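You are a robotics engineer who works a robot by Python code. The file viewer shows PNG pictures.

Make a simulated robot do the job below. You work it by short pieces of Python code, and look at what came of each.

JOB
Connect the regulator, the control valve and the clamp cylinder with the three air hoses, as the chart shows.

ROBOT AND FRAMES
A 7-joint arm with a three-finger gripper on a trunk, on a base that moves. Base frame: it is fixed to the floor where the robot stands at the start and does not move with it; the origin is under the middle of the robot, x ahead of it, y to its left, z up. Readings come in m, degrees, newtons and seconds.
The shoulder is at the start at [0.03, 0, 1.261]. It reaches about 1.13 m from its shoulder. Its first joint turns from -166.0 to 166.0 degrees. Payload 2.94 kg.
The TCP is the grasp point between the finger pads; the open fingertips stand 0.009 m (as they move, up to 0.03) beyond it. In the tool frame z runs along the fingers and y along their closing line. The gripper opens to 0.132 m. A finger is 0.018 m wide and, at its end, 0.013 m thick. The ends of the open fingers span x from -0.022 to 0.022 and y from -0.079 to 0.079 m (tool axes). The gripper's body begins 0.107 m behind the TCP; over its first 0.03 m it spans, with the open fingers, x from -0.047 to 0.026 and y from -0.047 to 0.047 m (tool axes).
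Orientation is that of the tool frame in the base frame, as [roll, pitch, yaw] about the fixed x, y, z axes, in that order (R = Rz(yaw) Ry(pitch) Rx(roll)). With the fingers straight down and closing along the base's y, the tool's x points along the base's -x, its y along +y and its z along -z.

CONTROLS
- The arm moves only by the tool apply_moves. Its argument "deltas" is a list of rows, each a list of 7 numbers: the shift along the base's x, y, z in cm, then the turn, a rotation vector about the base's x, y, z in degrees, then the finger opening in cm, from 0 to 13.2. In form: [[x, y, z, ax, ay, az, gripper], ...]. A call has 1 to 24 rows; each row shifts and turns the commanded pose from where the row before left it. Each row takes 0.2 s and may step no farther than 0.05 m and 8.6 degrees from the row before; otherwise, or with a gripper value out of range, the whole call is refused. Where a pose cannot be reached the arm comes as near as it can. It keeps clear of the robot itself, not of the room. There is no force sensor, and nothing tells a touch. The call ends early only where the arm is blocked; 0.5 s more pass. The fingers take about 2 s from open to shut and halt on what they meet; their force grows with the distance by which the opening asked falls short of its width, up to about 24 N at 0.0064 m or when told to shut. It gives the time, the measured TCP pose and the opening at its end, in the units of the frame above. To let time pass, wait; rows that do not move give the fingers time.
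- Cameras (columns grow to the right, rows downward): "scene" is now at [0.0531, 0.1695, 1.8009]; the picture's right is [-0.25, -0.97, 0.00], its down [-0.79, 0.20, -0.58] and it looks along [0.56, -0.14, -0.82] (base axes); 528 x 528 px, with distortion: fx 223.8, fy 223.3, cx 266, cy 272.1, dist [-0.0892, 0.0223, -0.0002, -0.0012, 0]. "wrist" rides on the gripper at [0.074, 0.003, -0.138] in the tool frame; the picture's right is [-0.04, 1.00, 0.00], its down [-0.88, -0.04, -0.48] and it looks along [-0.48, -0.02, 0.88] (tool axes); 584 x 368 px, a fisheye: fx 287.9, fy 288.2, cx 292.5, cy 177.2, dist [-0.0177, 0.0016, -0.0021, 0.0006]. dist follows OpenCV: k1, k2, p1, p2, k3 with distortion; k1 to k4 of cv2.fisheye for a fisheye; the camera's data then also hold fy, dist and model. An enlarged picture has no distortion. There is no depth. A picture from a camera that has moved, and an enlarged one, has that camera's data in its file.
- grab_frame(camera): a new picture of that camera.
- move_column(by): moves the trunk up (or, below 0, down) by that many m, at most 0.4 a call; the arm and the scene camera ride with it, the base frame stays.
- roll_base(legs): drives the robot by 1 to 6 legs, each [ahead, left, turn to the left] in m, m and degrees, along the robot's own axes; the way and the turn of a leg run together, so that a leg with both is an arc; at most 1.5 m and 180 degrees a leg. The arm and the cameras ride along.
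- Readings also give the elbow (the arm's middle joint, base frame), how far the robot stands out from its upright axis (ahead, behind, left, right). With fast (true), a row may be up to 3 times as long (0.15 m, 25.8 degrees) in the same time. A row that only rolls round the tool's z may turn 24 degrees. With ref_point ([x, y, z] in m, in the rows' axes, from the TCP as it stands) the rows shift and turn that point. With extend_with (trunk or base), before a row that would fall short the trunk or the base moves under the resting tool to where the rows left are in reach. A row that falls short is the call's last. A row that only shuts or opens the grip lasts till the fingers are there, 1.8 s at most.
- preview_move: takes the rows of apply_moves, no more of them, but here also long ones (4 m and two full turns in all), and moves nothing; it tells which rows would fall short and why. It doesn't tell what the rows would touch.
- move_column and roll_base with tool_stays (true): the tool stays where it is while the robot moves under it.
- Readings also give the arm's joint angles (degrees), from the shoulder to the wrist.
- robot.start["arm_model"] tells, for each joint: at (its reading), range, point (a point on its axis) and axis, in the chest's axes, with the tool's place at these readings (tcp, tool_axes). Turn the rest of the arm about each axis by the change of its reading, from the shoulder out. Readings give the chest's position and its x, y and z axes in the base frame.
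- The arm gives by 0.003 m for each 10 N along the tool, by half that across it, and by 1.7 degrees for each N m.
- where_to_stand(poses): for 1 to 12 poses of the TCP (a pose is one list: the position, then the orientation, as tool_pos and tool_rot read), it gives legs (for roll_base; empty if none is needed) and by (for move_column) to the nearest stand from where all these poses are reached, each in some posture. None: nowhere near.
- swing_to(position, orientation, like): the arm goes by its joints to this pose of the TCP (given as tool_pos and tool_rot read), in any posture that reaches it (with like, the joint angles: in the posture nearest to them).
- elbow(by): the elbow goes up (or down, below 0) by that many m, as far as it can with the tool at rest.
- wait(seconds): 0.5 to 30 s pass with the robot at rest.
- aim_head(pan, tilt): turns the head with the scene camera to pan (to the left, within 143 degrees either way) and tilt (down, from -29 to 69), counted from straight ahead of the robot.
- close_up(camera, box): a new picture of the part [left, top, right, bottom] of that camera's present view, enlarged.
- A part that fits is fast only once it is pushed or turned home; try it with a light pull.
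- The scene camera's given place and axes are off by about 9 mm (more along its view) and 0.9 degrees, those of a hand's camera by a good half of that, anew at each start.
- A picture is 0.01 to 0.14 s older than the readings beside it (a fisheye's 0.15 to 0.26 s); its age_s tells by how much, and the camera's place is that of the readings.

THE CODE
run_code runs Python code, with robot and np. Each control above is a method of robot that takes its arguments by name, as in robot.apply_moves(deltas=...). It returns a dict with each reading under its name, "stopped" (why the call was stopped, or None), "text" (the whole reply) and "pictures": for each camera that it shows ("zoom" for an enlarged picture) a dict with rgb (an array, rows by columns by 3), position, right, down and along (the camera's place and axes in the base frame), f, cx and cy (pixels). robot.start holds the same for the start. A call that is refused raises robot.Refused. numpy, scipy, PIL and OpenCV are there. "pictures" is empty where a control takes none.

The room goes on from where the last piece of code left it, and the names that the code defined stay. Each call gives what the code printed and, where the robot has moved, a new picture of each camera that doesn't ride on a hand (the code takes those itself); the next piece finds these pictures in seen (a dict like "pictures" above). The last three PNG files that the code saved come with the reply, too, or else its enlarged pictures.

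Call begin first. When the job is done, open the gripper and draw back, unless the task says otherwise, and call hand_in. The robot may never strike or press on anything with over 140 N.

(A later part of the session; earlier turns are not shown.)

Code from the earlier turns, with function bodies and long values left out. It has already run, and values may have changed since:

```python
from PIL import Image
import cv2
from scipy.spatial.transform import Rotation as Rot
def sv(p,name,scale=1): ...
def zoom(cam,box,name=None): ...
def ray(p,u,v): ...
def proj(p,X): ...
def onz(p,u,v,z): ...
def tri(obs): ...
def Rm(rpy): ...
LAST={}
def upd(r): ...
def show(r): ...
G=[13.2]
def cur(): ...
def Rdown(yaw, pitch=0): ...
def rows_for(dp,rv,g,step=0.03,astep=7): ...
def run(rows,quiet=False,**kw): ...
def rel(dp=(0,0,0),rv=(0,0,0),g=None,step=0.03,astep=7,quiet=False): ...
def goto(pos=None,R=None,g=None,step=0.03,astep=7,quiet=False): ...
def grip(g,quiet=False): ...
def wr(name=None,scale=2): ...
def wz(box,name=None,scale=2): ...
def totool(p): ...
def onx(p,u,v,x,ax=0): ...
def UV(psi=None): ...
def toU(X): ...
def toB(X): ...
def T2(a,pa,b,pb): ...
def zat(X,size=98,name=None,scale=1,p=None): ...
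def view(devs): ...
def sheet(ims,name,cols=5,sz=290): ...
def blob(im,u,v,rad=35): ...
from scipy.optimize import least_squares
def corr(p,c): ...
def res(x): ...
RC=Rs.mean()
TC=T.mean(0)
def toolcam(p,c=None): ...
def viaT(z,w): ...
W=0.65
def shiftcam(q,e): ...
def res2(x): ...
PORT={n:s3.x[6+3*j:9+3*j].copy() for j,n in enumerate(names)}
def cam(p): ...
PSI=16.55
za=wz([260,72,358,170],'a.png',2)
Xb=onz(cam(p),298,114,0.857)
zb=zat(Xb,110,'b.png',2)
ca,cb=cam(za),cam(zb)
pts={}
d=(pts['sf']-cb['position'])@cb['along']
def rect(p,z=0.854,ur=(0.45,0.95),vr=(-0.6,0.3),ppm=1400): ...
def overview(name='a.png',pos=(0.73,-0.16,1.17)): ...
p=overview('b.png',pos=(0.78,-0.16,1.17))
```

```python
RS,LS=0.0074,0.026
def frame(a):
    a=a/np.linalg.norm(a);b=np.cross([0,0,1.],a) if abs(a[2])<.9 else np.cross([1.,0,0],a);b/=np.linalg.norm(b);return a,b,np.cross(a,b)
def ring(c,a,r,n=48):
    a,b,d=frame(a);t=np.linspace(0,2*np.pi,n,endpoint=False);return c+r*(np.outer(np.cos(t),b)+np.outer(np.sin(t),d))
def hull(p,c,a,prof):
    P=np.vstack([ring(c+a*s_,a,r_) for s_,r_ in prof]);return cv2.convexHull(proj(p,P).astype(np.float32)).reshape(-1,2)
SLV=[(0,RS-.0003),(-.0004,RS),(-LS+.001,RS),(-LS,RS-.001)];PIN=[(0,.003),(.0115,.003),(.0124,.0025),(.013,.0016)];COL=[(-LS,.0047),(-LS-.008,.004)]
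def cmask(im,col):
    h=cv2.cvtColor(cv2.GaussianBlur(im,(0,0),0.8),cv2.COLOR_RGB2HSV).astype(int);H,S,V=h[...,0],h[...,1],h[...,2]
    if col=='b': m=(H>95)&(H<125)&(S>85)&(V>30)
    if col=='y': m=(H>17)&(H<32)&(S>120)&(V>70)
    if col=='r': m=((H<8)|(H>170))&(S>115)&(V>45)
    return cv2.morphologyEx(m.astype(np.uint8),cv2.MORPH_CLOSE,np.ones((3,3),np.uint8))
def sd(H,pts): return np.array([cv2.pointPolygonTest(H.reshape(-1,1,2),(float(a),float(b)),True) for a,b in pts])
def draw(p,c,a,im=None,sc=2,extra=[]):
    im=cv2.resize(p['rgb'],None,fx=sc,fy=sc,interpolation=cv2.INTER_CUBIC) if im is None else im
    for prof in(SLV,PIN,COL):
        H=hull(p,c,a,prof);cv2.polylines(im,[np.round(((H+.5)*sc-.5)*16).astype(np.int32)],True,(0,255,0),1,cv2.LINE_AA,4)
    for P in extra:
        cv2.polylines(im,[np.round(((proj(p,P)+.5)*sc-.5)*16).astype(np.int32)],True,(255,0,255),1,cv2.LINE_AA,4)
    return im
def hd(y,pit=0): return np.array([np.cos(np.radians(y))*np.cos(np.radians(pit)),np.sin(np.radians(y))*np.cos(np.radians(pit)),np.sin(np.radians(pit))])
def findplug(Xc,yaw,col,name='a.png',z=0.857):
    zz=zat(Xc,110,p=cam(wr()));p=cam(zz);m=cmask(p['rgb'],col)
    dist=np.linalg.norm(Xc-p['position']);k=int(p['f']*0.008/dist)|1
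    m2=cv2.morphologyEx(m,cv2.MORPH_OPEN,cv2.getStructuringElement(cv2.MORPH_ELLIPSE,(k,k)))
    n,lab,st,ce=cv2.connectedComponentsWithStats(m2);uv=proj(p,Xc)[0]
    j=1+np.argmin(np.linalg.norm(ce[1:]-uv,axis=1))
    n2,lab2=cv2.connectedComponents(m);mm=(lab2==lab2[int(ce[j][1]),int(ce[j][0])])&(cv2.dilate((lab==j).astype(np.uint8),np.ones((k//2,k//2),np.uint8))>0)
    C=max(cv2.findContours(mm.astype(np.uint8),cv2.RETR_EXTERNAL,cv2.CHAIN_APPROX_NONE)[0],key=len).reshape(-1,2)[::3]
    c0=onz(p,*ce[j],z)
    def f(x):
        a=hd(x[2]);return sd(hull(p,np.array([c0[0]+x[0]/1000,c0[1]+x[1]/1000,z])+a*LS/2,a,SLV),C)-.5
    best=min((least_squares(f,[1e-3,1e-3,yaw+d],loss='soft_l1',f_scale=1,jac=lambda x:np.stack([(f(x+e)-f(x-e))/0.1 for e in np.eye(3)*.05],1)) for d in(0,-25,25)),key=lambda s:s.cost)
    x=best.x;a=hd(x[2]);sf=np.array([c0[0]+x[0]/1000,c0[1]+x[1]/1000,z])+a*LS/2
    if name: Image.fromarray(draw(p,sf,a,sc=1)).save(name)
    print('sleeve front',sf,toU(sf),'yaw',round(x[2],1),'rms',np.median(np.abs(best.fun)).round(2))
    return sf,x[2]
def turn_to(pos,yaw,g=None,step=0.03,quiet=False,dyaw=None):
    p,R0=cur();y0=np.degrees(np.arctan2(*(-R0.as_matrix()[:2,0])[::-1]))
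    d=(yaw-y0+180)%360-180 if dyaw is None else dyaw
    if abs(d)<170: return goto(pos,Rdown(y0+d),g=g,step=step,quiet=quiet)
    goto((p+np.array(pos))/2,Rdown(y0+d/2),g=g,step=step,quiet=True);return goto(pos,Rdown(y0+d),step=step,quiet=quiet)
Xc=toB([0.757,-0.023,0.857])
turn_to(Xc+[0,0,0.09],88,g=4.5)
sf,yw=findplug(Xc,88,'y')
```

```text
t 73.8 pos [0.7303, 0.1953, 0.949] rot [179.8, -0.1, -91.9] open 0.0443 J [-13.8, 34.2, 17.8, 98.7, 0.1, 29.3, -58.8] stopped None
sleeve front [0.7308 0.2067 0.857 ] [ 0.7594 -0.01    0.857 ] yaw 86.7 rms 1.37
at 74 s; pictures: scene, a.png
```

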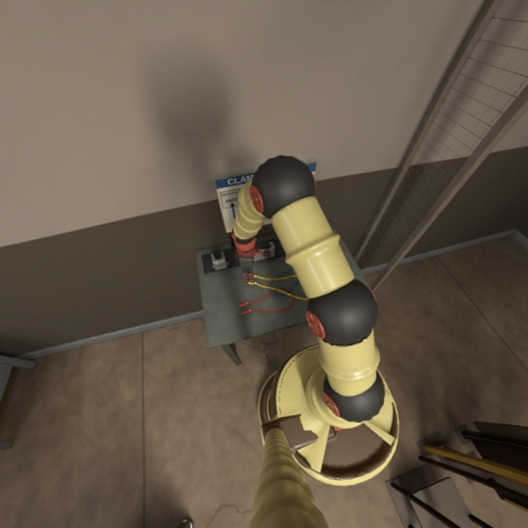

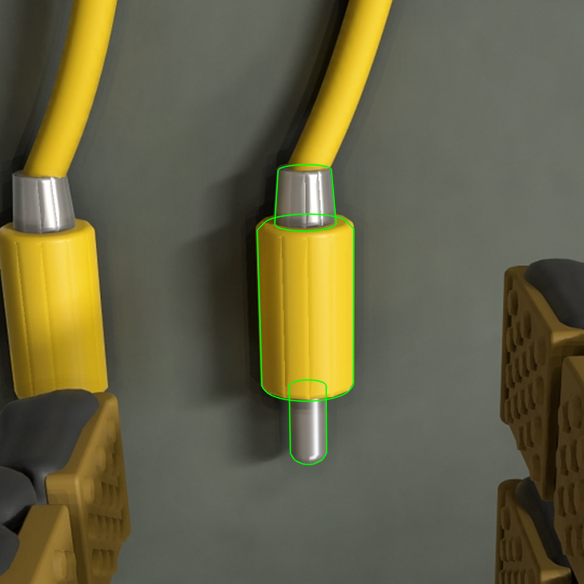

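```python
ZG=0.8822;BACK=0.0245
def est():
    # best estimate of the tool pose from the reading and the wrist camera's data
    p=wr();q=viaT(p,W);M=Rot.from_matrix(np.stack([q['right'],q['down'],q['along']],1));R=M*RC.inv()
    return q['position']-R.apply(TC),R
def fine(pos,R,step=0.01,quiet=True):
    p,R0=est();return rel(np.array(pos)-p,(R*R0.inv()).as_rotvec(degrees=True),step=step,quiet=quiet)
def descend(sf,yw,back=BACK,g=2.8,rev=False):
    t=sf-hd(yw)*back;R=Rdown(yw+(180 if rev else 0))
    goto([t[0],t[1],0.91],R,g=g,step=0.02,quiet=True)
    fine([t[0],t[1],ZG],R,step=0.008)
    p,R0=est();print('err mm',((p-[t[0],t[1],ZG])*1000).round(1),(R0*R.inv()).as_rotvec(degrees=True).round(2),LAST['opening'],LAST['joint angles'])
HB=[240,95,350,205]
descend(sf,yw)
z=wz(HB);Image.fromarray(draw(cam(z),sf,hd(yw),sc=2)).save('a.png')
```

```text
err mm [0.8 0.2 0.7] [-0.   -0.29  0.05] 0.0276 [-12.8, 38.5, 20.5, 97.1, -0.1, 23.3, -58.3]
at 76 s; pictures: scene, a.png
```

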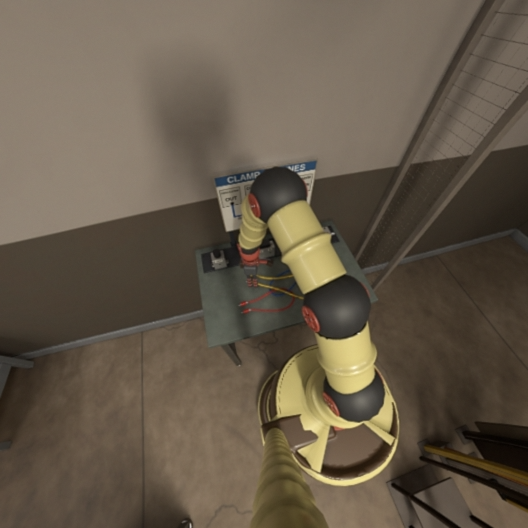

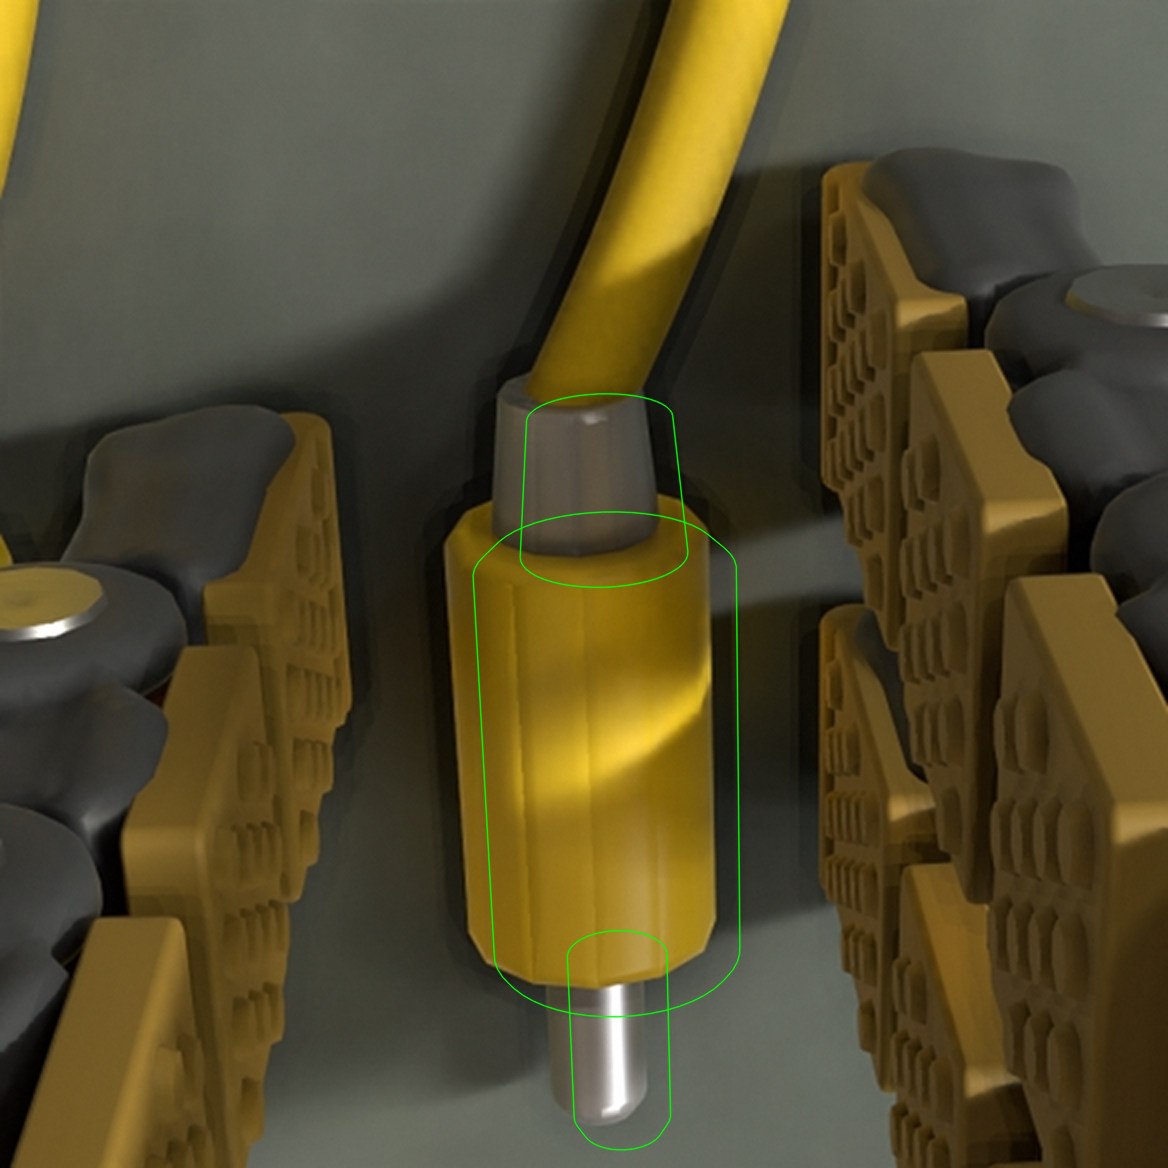

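```python
grip(1.8);grip(0)
z=wz(HB,'a.png',1)
rel([0,0,0.035],step=0.01)
z=wz(HB,'b.png',2)
```

```text
t 77.3 pos [0.7306, 0.1831, 0.8837] rot [-179.7, -0.1, -93.2] open 0.0175 J [-12.8, 38.5, 20.5, 97.1, -0.2, 23.4, -58.2] stopped None
t 78.7 pos [0.7304, 0.1832, 0.8839] rot [-179.8, -0.1, -93.2] open 0.0148 J [-12.8, 38.5, 20.5, 97.0, -0.3, 23.5, -58.0] stopped None
t 80.0 pos [0.7303, 0.1821, 0.9194] rot [-179.8, -0.1, -93.2] open 0.0148 J [-12.8, 35.0, 19.5, 98.5, -0.3, 26.5, -58.1] stopped None
at 80 s; pictures: scene, a.png, b.png
```

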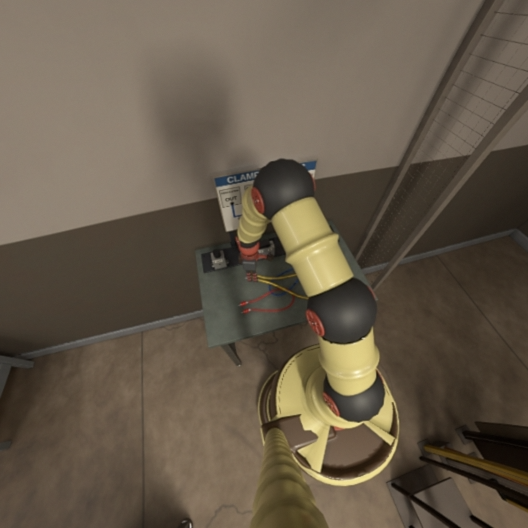

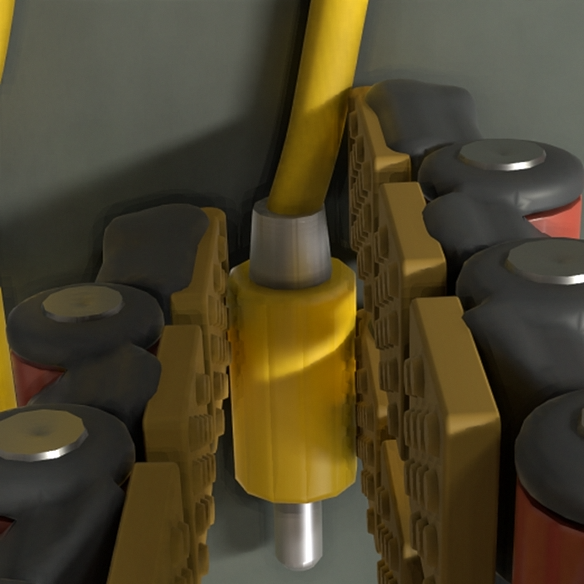

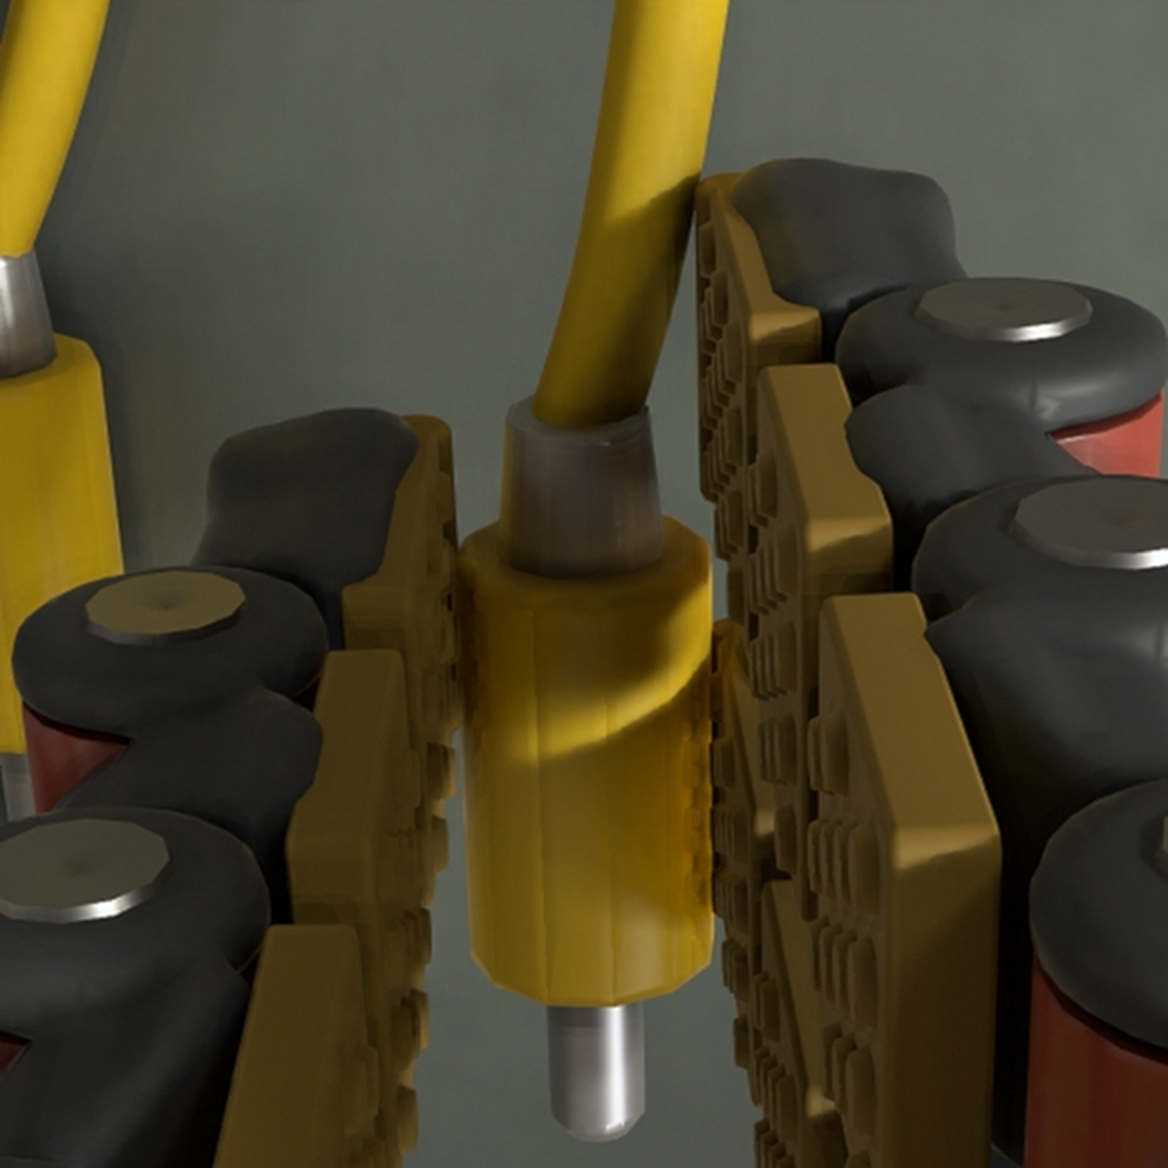

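```python
def path(pts,step=0.02,astep=6):
    # pts: (u,v,z,heading in the table frame or None); headings are unwrapped from the first entry's 'from' value
    p,R0=cur();y=path.y;rows=[]
    for u,v,z,h in pts:
        q=toB([u,v,z]);h=y if h is None else h
        rows+=rows_for(q-p,[0,0,h-y],G[0],step,astep);p=q;y=h
    path.y=y
    return run(rows)
def heading():
    R0=cur()[1];return np.degrees(np.arctan2(*(-R0.as_matrix()[:2,0])[::-1]))-PSI
def sz(name='c.png',box=[185,205,385,365]):
    return zoom('scene',box,name)
path.y=heading();print(path.y)
path([(0.72,-0.04,0.98,72),(0.65,-0.01,0.99,80),(0.56,0.0,0.97,90)])
sz('a.png');wr('b.png',1)
```

```text
70.25
t 83.9 pos [0.5362, 0.1606, 0.9669] rot [179.9, -0.1, -73.4] open 0.0148 J [-23.5, 13.9, 26.4, 123.2, -0.3, 16.4, -67.1] stopped None
at 84 s; pictures: scene, a.png, b.png
```

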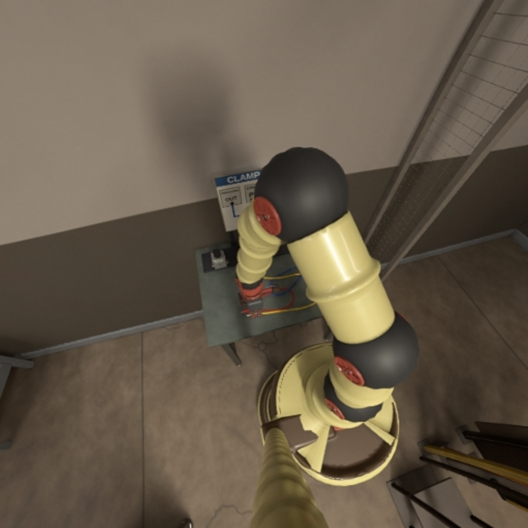

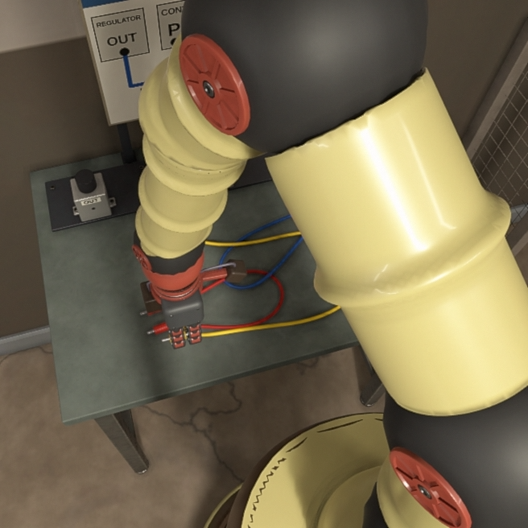

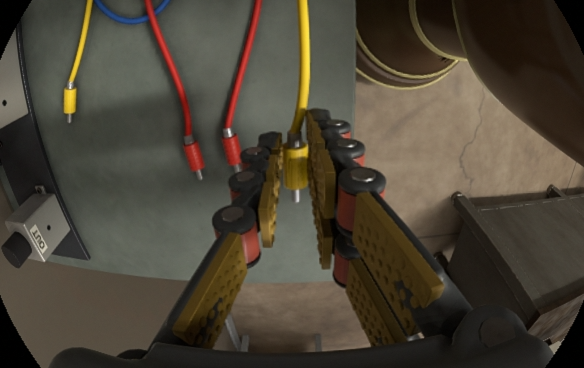

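```python
path([(0.555,0.018,0.91,90),(0.555,0.022,0.8845,90)],step=0.012)
grip(2.8)
rel([0,0,0.06],step=0.015)
p=overview(pos=(0.62,-0.16,1.2))
```

```text
t 85.9 pos [0.5254, 0.1803, 0.8858] rot [-179.6, 0.0, -73.4] open 0.0148 J [-26.7, 24.1, 31.8, 117.5, -1.1, 6.0, -63.2] stopped None
t 87.1 pos [0.5242, 0.1781, 0.8852] rot [-179.7, -0.1, -73.4] open 0.0279 J [-26.6, 24.0, 31.8, 117.6, -1.2, 6.1, -63.1] stopped None
t 88.6 pos [0.5242, 0.1801, 0.9462] rot [-179.7, -0.1, -73.4] open 0.0279 J [-26.7, 16.8, 28.4, 121.2, -0.6, 13.0, -63.6] stopped None
at 93 s; pictures: scene, a.png
```

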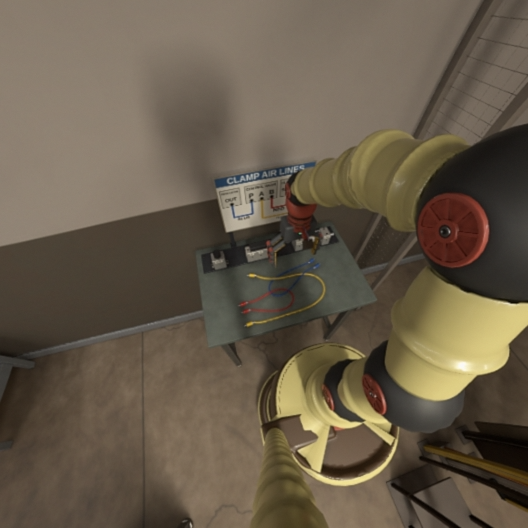

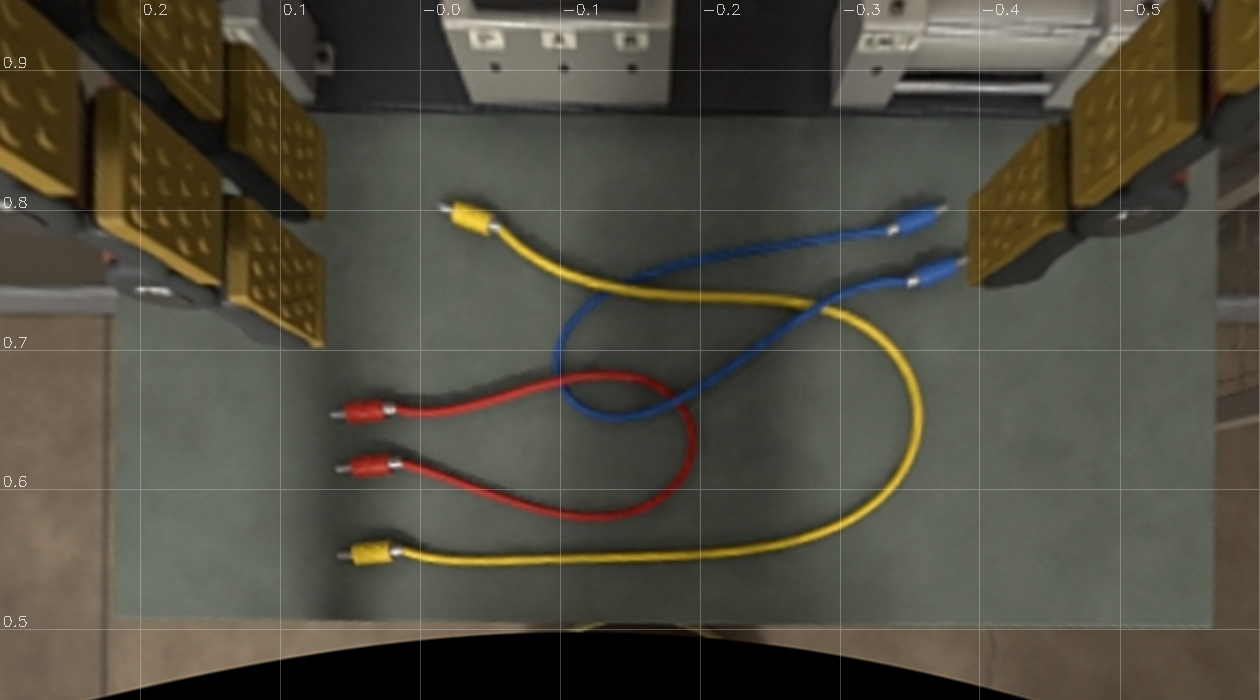

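```python
Xc=toB([0.757,-0.366,0.857])
turn_to(Xc+[0,0,0.09],129,g=4.5)
sf,yw=findplug(Xc,-51,'b')
descend(sf,yw,back=0.013,rev=True)
z=wz(HB,'b.png',1)
```

```text
t 97.2 pos [0.8307, -0.1353, 0.9465] rot [-179.9, -0.1, -50.9] open 0.0452 J [20.4, 34.6, 20.4, 92.2, 0.2, 32.3, -134.0] stopped None
sleeve front [ 0.8414 -0.1403  0.857 ] [ 0.7666 -0.3742  0.857 ] yaw -41.2 rms 8.07
err mm [ 0.  -0.1 -1.3] [ 0.11 -0.03  0.32] 0.0277 [20.0, 40.6, 22.6, 88.9, 0.4, 27.5, -144.0]
at 100 s; pictures: scene, a.png, b.png
```

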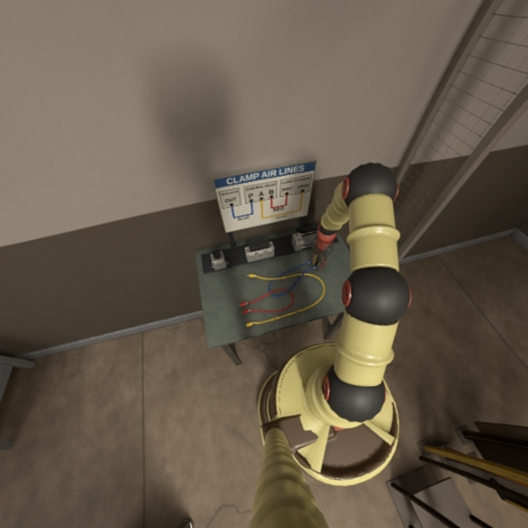

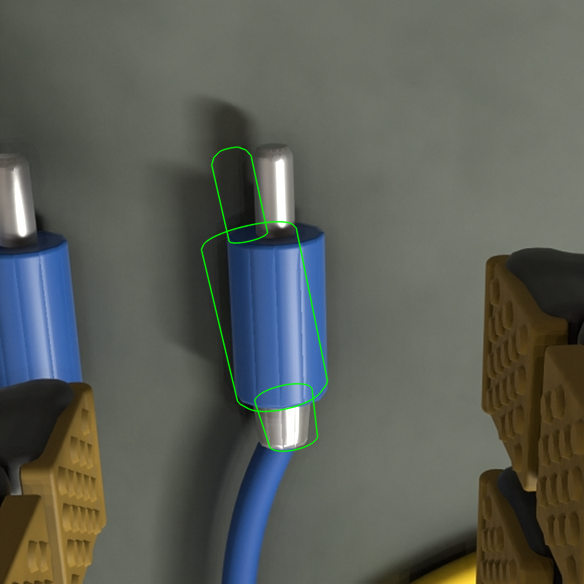

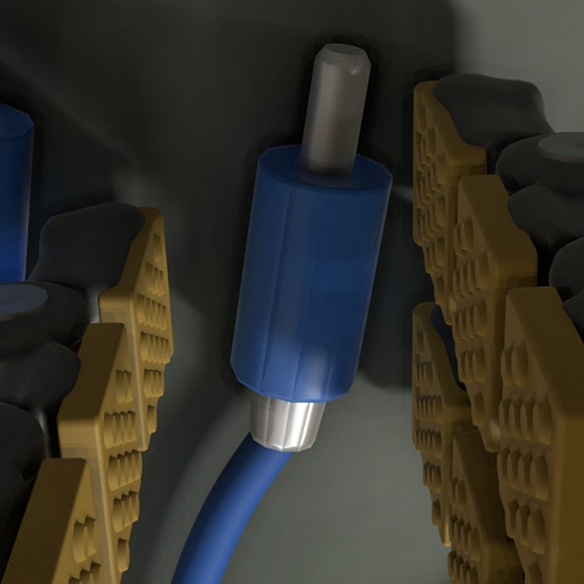

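```python
c=(pts['sf']+pts['sr'])/2
fine([c[0],c[1],ZG],Rdown(129))
grip(1.8);grip(0)
z=wz(HB,'a.png',1)
path.y=heading();print(path.y)
o=path.y-(-67.5)
path([(0.752,-0.355,0.92,o-67.5),(0.70,-0.30,1.01,o-85),(0.62,-0.22,1.06,o-135),(0.56,-0.10,1.07,o-195),(0.575,0.02,1.03,o-250),(0.59,0.08,0.98,o-270)],astep=8)
sz('b.png');wr('c.png',1)
```

```text
t 102.5 pos [0.8296, -0.1321, 0.8818] rot [-179.9, 0.3, -51.2] open 0.018 J [20.2, 40.4, 22.7, 89.1, 0.6, 27.7, -133.9] stopped None
t 103.9 pos [0.8298, -0.132, 0.882] rot [179.8, -0.1, -51.2] open 0.0146 J [20.0, 40.4, 22.7, 89.0, -0.4, 27.8, -132.8] stopped None
112.25000000000001
t 112.1 pos [0.5403, 0.2442, 0.9817] rot [-179.8, -0.3, 106.1] open 0.0152 J [-31.1, 14.9, 29.2, 112.3, 0.9, 23.4, 119.8] stopped None
at 112 s; pictures: scene, a.png, b.png, c.png
```

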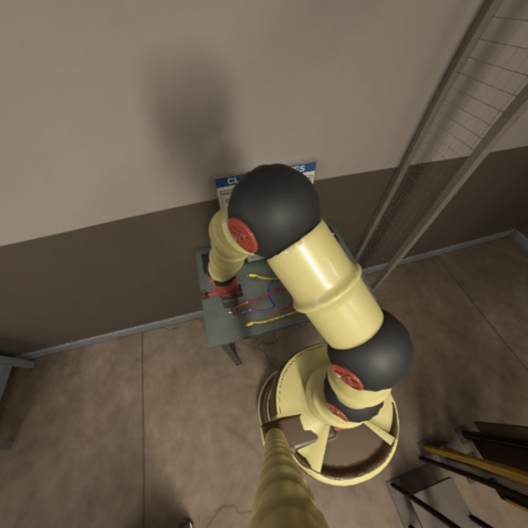

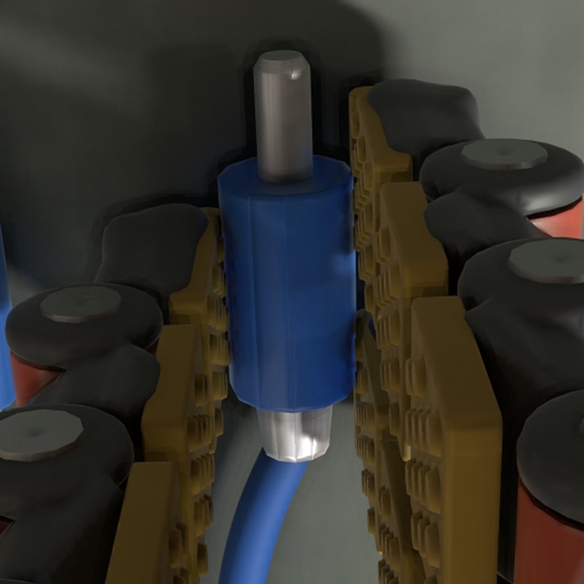

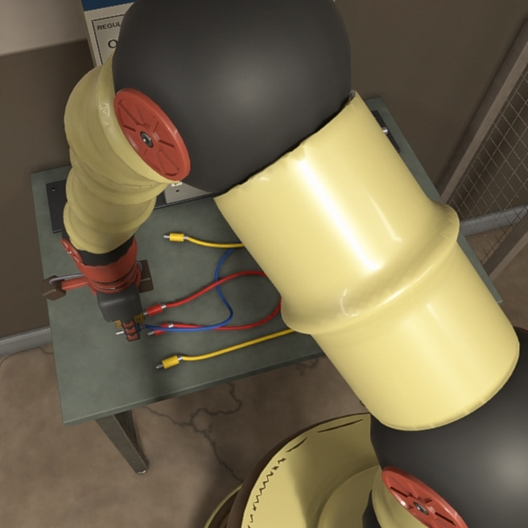

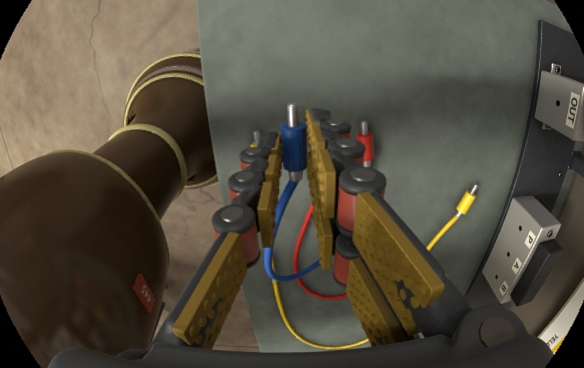

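```python
path([(0.595,0.12,0.93,None),(0.595,0.135,0.90,None),(0.595,0.137,0.8838,None)],step=0.012)
grip(2.8)
rel([0,0,0.07],step=0.015)
p=overview(pos=(0.62,-0.10,1.22))
```

```text
t 115.5 pos [0.5335, 0.3, 0.8827] rot [-179.7, -0.2, 106.3] open 0.0152 J [-36.2, 28.3, 32.3, 102.0, 1.3, 17.2, 124.4] stopped None
t 116.6 pos [0.5339, 0.3005, 0.883] rot [-179.6, -0.2, 106.3] open 0.028 J [-36.3, 28.4, 32.3, 101.9, 1.2, 17.2, 124.6] stopped None
t 118.1 pos [0.5345, 0.3008, 0.9539] rot [-179.6, -0.2, 106.3] open 0.028 J [-36.3, 21.0, 29.5, 105.5, 0.9, 23.7, 125.0] stopped None
at 122 s; pictures: scene, a.png
```

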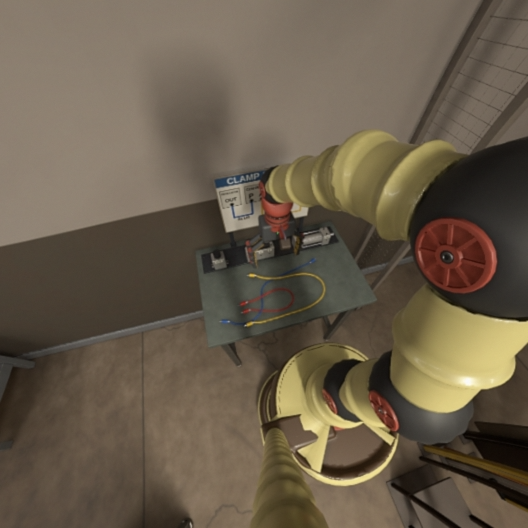

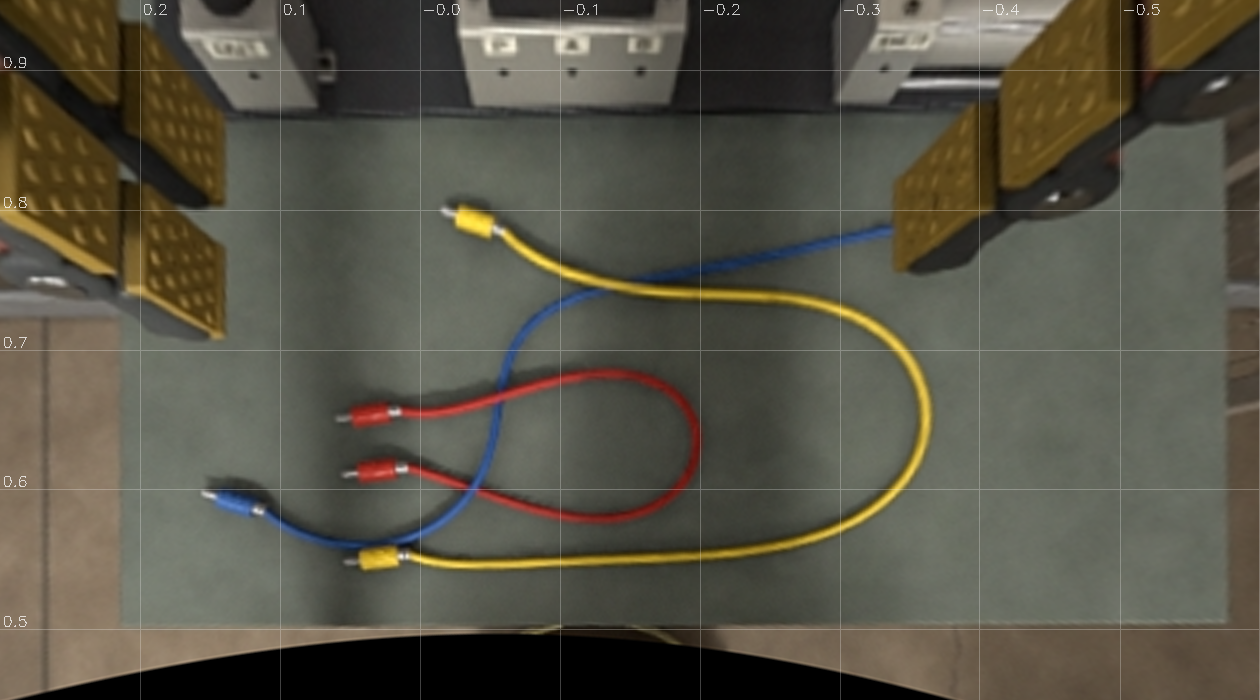

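```python
def findplug(Xc,yaw,col,name='a.png',z=0.857):
    zz=zat(Xc,110,p=cam(wr()));p=cam(zz);m=cmask(p['rgb'],col)
    if col=='y': m&=(cv2.cvtColor(p['rgb'],cv2.COLOR_RGB2HSV)[...,0]>=21).astype(np.uint8)
    m=cv2.morphologyEx(m,cv2.MORPH_CLOSE,cv2.getStructuringElement(cv2.MORPH_ELLIPSE,(25,25)))
    dist=np.linalg.norm(Xc-p['position']);k=int(p['f']*0.008/dist)|1
    m2=cv2.morphologyEx(m,cv2.MORPH_OPEN,cv2.getStructuringElement(cv2.MORPH_ELLIPSE,(k,k)))
    n,lab,st,ce=cv2.connectedComponentsWithStats(m2);uv=proj(p,Xc)[0]
    j=1+np.argmin(np.linalg.norm(ce[1:]-uv,axis=1))
    n2,lab2=cv2.connectedComponents(m);mm=(lab2==lab2[int(ce[j][1]),int(ce[j][0])])&(cv2.dilate((lab==j).astype(np.uint8),np.ones((k//2,k//2),np.uint8))>0)
    hh=cv2.convexHull(np.argwhere(mm)[:,::-1].astype(np.int32));m3=np.zeros(mm.shape,np.uint8);cv2.fillConvexPoly(m3,hh,1)
    C=max(cv2.findContours(m3,cv2.RETR_EXTERNAL,cv2.CHAIN_APPROX_NONE)[0],key=len).reshape(-1,2)[::3]
    c0=onz(p,*C.mean(0),z)
    def f(x):
        a=hd(x[2]);return sd(hull(p,np.array([c0[0]+x[0]/1000,c0[1]+x[1]/1000,z])+a*LS/2,a,SLV),C)-x[3]
    best=min((least_squares(f,[1,1,yaw+d,.5],loss='soft_l1',f_scale=1,jac=lambda x:np.stack([(f(x+e)-f(x-e))/0.1 for e in np.eye(4)*.05],1)) for d in(0,-25,25)),key=lambda s:s.cost)
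    x=best.x;a=hd(x[2]);sf=np.array([c0[0]+x[0]/1000,c0[1]+x[1]/1000,z])+a*LS/2
    if name: Image.fromarray(draw(p,sf,a,sc=1)).save(name)
    print('sleeve front',sf,toU(sf),'yaw',round(x[2],1),'res',np.median(np.abs(best.fun)).round(2),round(x[3],2))
    return sf,x[2]
Xc=toB([0.792,-0.036,0.857])
goto(Xc+[0,0,0.17],Rdown(60),g=4.5,step=0.04,quiet=True)
turn_to(Xc+[0,0,0.09],86,g=4.5)
sf,yw=findplug(Xc,86,'y')
```

```text
t 125.5 pos [0.7706, 0.1909, 0.9478] rot [-179.6, -0.1, -94.0] open 0.0447 J [-11.8, 32.4, 25.3, 88.4, -0.5, 33.2, -58.2] stopped None
sleeve front [0.7719 0.2043 0.857 ] [ 0.7981 -0.0241  0.857 ] yaw 86.7 res 0.57 -0.36
at 125 s; pictures: scene, a.png
```

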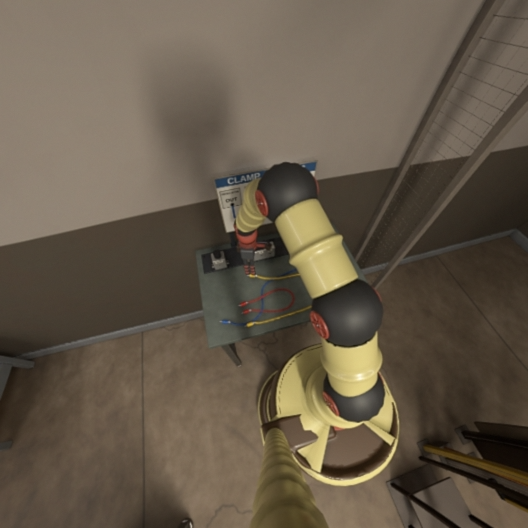

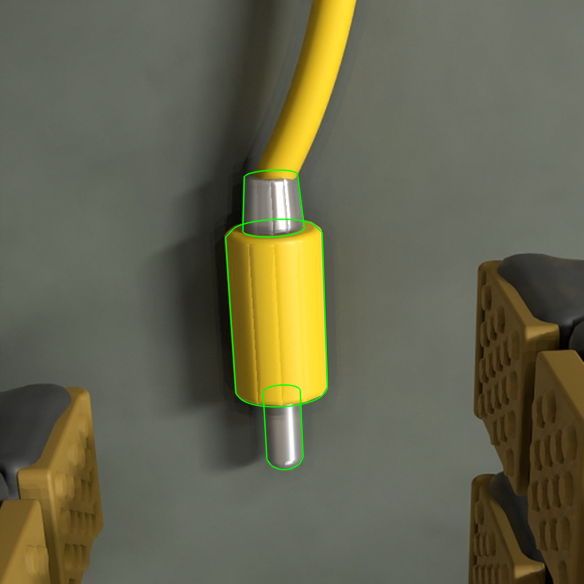

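```python
descend(sf,yw)
def intool(col,name='a.png'):
    # plug still on the table: fit it in this very picture and give it in the tool frame
    p,R=est()
    s_,y_=findplug(p+R.apply([-0.0115,0,0.025]),heading()+PSI,col,name)
    t=R.inv().apply(s_-p);print('sleeve front in tool mm',(t*1000).round(1),'dyaw',round(y_-heading()-PSI,1));return t
t=intool('y')
```

```text
err mm [ 1.7  0.  -0. ] [-0.25 -0.22  0.27] 0.0274 [-10.7, 38.3, 27.4, 85.5, -0.6, 28.5, -60.1]
sleeve front [0.7715 0.2041 0.857 ] [ 0.7977 -0.0241  0.857 ] yaw 86.7 res 1.17 0.8
sleeve front in tool mm [-24.3   2.   25.1] dyaw -0.3
at 128 s; pictures: scene, a.png
```

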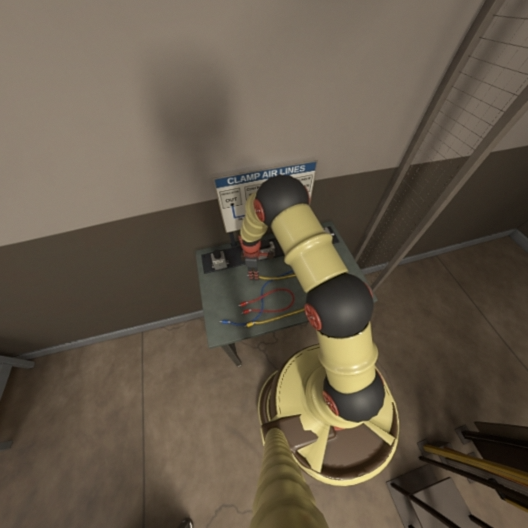

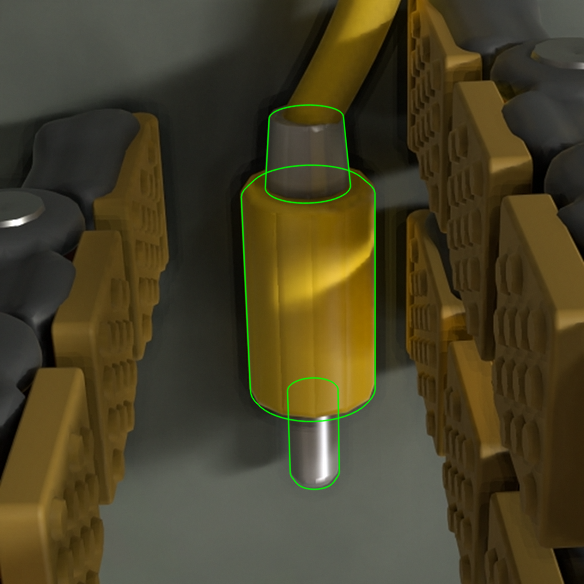

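```python
rel(cur()[1].apply([0,t[1],0]),quiet=True)
grip(1.8,True);grip(0)
HB=[244,110,342,208]
h0=wz(HB,'a.png',1)
path.y=heading()
path([(0.785,-0.05,0.92,None),(0.77,-0.10,1.00,65),(0.76,-0.22,1.06,45),(0.76,-0.36,1.06,15),(0.78,-0.46,1.01,0),(0.80,-0.46,0.97,0)])
sz('b.png');wr('c.png',1)
```

```text
t 131.2 pos [0.77, 0.1798, 0.883] rot [-179.9, -0.4, -93.0] open 0.0148 J [-10.9, 38.1, 27.4, 85.7, -0.8, 28.6, -59.7] stopped None
t 139.0 pos [0.8984, -0.2128, 0.9699] rot [-179.9, -0.1, -163.4] open 0.0148 J [26.4, 39.1, 21.4, 76.2, -0.3, 43.2, -27.1] stopped None
at 139 s; pictures: scene, a.png, b.png, c.png
```

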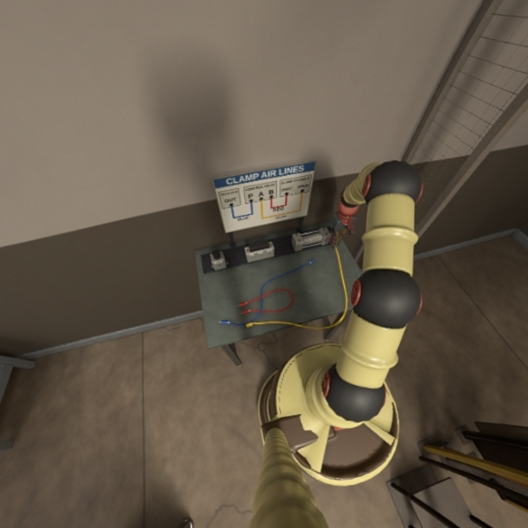

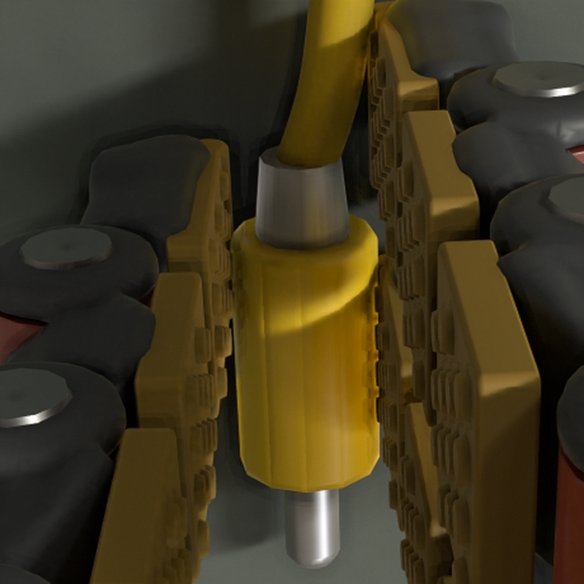

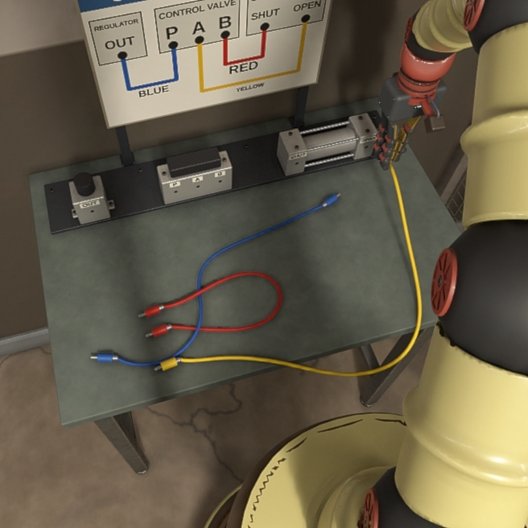

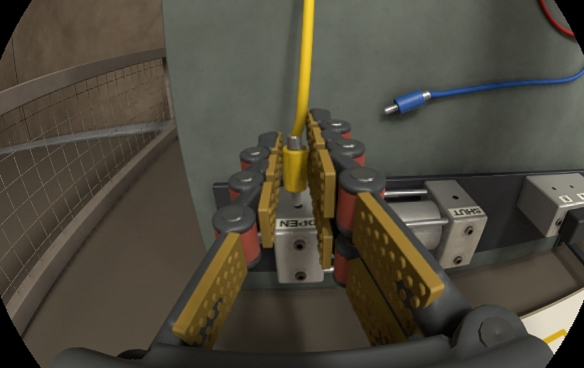

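```python
from scipy.ndimage import map_coordinates
def tax(yaw,pit): # plug axis in the tool frame; pit>0 is nose up, yaw>0 is toward tool +y
    y,p_=np.radians([yaw,pit]);return np.array([-np.cos(y)*np.cos(p_),np.sin(y)*np.cos(p_),-np.sin(p_)])
def edges(im,pts,nrm,L=6):
    g=cv2.GaussianBlur(im.astype(np.float32),(0,0),0.9);ts=np.arange(-L,L+.01,.25);out=[]
    for p_,n_ in zip(pts,nrm):
        Q=p_+np.outer(ts,n_);v=np.stack([map_coordinates(g[...,c],[Q[:,1],Q[:,0]],order=1,mode='nearest') for c in range(3)],1)
        d=np.linalg.norm(np.gradient(v,axis=0),axis=1);j=np.argmax(d);out.append(Q[j])
    return np.array(out)
def samp(H,n):
    H=np.vstack([H,H[:1]]).astype(float);s_=np.r_[0,np.cumsum(np.linalg.norm(np.diff(H,axis=0),axis=1))];t_=np.linspace(0,s_[-1],n,endpoint=False)
    P=np.stack([np.interp(t_,s_,H[:,0]),np.interp(t_,s_,H[:,1])],1);T_=np.roll(P,-1,0)-np.roll(P,1,0);N=np.stack([T_[:,1],-T_[:,0]],1);N/=np.linalg.norm(N,axis=1)[:,None]
    if np.mean(np.sum(N*(P-P.mean(0)),1))<0:N=-N
    return P,N
def fithand(z,x0,free=(0,1,3),Ls=(12,6,3)):
    # x = sleeve front x,y,z (mm, tool), yaw, pitch
    q=toolcam(z);x=np.array(x0,float);free=list(free)
    def Hs(x): return [hull(q,x[:3]/1000,tax(x[3],x[4]),pr) for pr in(PIN,SLV,COL)]
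    for L in Ls:
        H=Hs(x);E=[]
        P,N=samp(H[0],70);k=sd(H[1],P)<-5;E.append(edges(z['rgb'],P[k],N[k],L))
        P,N=samp(H[1],120);k=(sd(H[0],P)<-4)&(sd(H[2],P)<-4)&(np.abs(N[:,1])>.5);E.append(edges(z['rgb'],P[k],N[k],L))
        P,N=samp(H[2],50);k=(sd(H[1],P)<-3)&(np.abs(N[:,0])>.8);E.append(edges(z['rgb'],P[k],N[k],L))
        def f(y):
            xx=x.copy();xx[free]=y;return np.concatenate([sd(h,e)*w for h,e,w in zip(Hs(xx),E,(1,.5,.7))])
        s_=least_squares(f,x[free],loss='soft_l1',f_scale=.7,jac=lambda y:np.stack([(f(y+e)-f(y-e))/0.06 for e in np.eye(len(free))*.03],1));x[free]=s_.x
    return x,np.median(np.abs(s_.fun))
xh0,e=fithand(h0,[-24.3,0,25.1,0,0]);print(xh0,e)
print('free z',fithand(h0,xh0,(0,1,2,3)))
h1=wz(HB);xh,e=fithand(h1,xh0);print(xh,e);print('free pitch',fithand(h1,xh,(0,1,3,4)),'free z',fithand(h1,xh,(0,1,2,3)))
Image.fromarray(np.hstack([draw(toolcam(h),x[:3]/1000,tax(*x[3:]),sc=1) for h,x in((h0,xh0),(h1,xh))])).save('a.png')
```

```text
[-25.0362  -0.4779  25.1     -0.2901   0.    ] 0.48951308269372606
free z (array([-25.7223,  -0.4856,  26.3095,  -0.2801,   0.    ]), np.float64(0.40715339278731044))
[-25.1814  -0.489   25.1     -0.3516   0.    ] 0.5117242272320482
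free pitch (array([-25.1564,  -0.4882,  25.1   ,  -0.365 ,   0.2191]), np.float64(0.5019955202555837)) free z (array([-25.5292,  -0.485 ,  25.6968,  -0.3398,   0.    ]), np.float64(0.4366473013142745))
at 139 s; pictures: a.png
```

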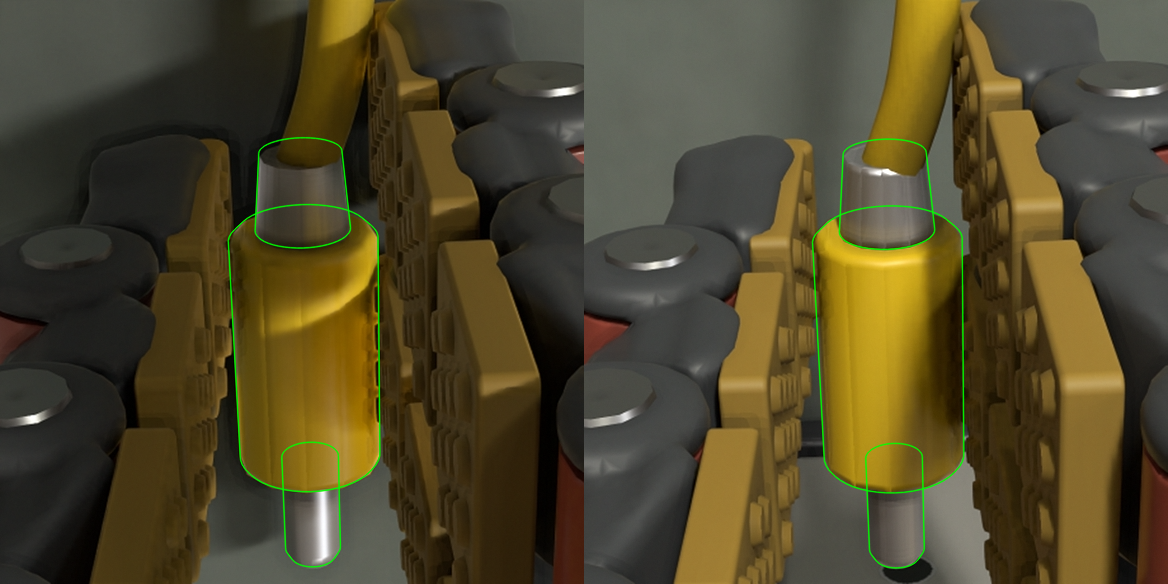

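```python
xh=np.array([-25.4,-0.49,25.5,-0.35,0])
def tipT(x): return x[:3]/1000+0.013*tax(x[3],x[4])
Uh=hd(PSI);Vh=hd(PSI+90)
def Rins(x): return Rdown(PSI-x[3],-x[4])
def tipto(port,gap,dz=0,step=0.01):
    R=Rins(xh);fine(PORT[port]-Uh*gap+[0,0,dz]-R.apply(tipT(xh)),R,step=step)
PB=[248,140,346,238]
def seeport(port,name='a.png',box=None):
    p,R=est();z=wz(box or PB);q=toolcam(z);Xt=R.inv().apply(PORT[port]-p)
    u,v=proj(q,Xt)[0]
    g=cv2.GaussianBlur(cv2.cvtColor(z['rgb'],cv2.COLOR_RGB2GRAY).astype(np.float32),(0,0),4)
    a,b=int(u)-25,int(v)-15;c=g[b:b+35,a:a+50];j=np.unravel_index(c.argmin(),c.shape)
    u1,v1,ax=blob(z['rgb'],a+j[1],b+j[0],55)
    o,d=ray(q,u1,v1);rng=(Xt-o)@d
    rd=0.007*q['f']/ax[1]/(d@q['along'])
    Xm=o+d*rng;e=toU(R.apply(Xm-tipT(xh)))
    print('port-tip (u,v,z) mm: seen',(e*1000).round(2),'by pose',(toU(R.apply(Xt-tipT(xh)))*1000).round(2),'range',round(rng*1000,1),'by size',round(rd*1000,1),'axis err',(R*Rins(xh).inv()).as_rotvec(degrees=True).round(2))
    if name: Image.fromarray(draw(q,xh[:3]/1000,tax(*xh[3:]),sc=2 if name=='a.png' else 1,extra=[ring(Xm,R.inv().apply(Uh),.0035)])).save(name)
    return e,z
tipto('OPEN',0.025,0.02);tipto('OPEN',0.012)
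show(LAST)
e,z=seeport('OPEN')
```

```text
t 141.6 pos [0.9207, -0.2059, 0.9183] rot [179.9, 0.0, -163.0] open 0.0148 J [25.5, 46.9, 21.1, 70.4, 0.0, 41.3, -26.8] stopped None
port-tip (u,v,z) mm: seen [11.21  0.55  0.04] by pose [11.59  0.72  0.32] range 190.4 by size 187.0 axis err [0.02 0.07 0.09]
at 142 s; pictures: scene, a.png
```

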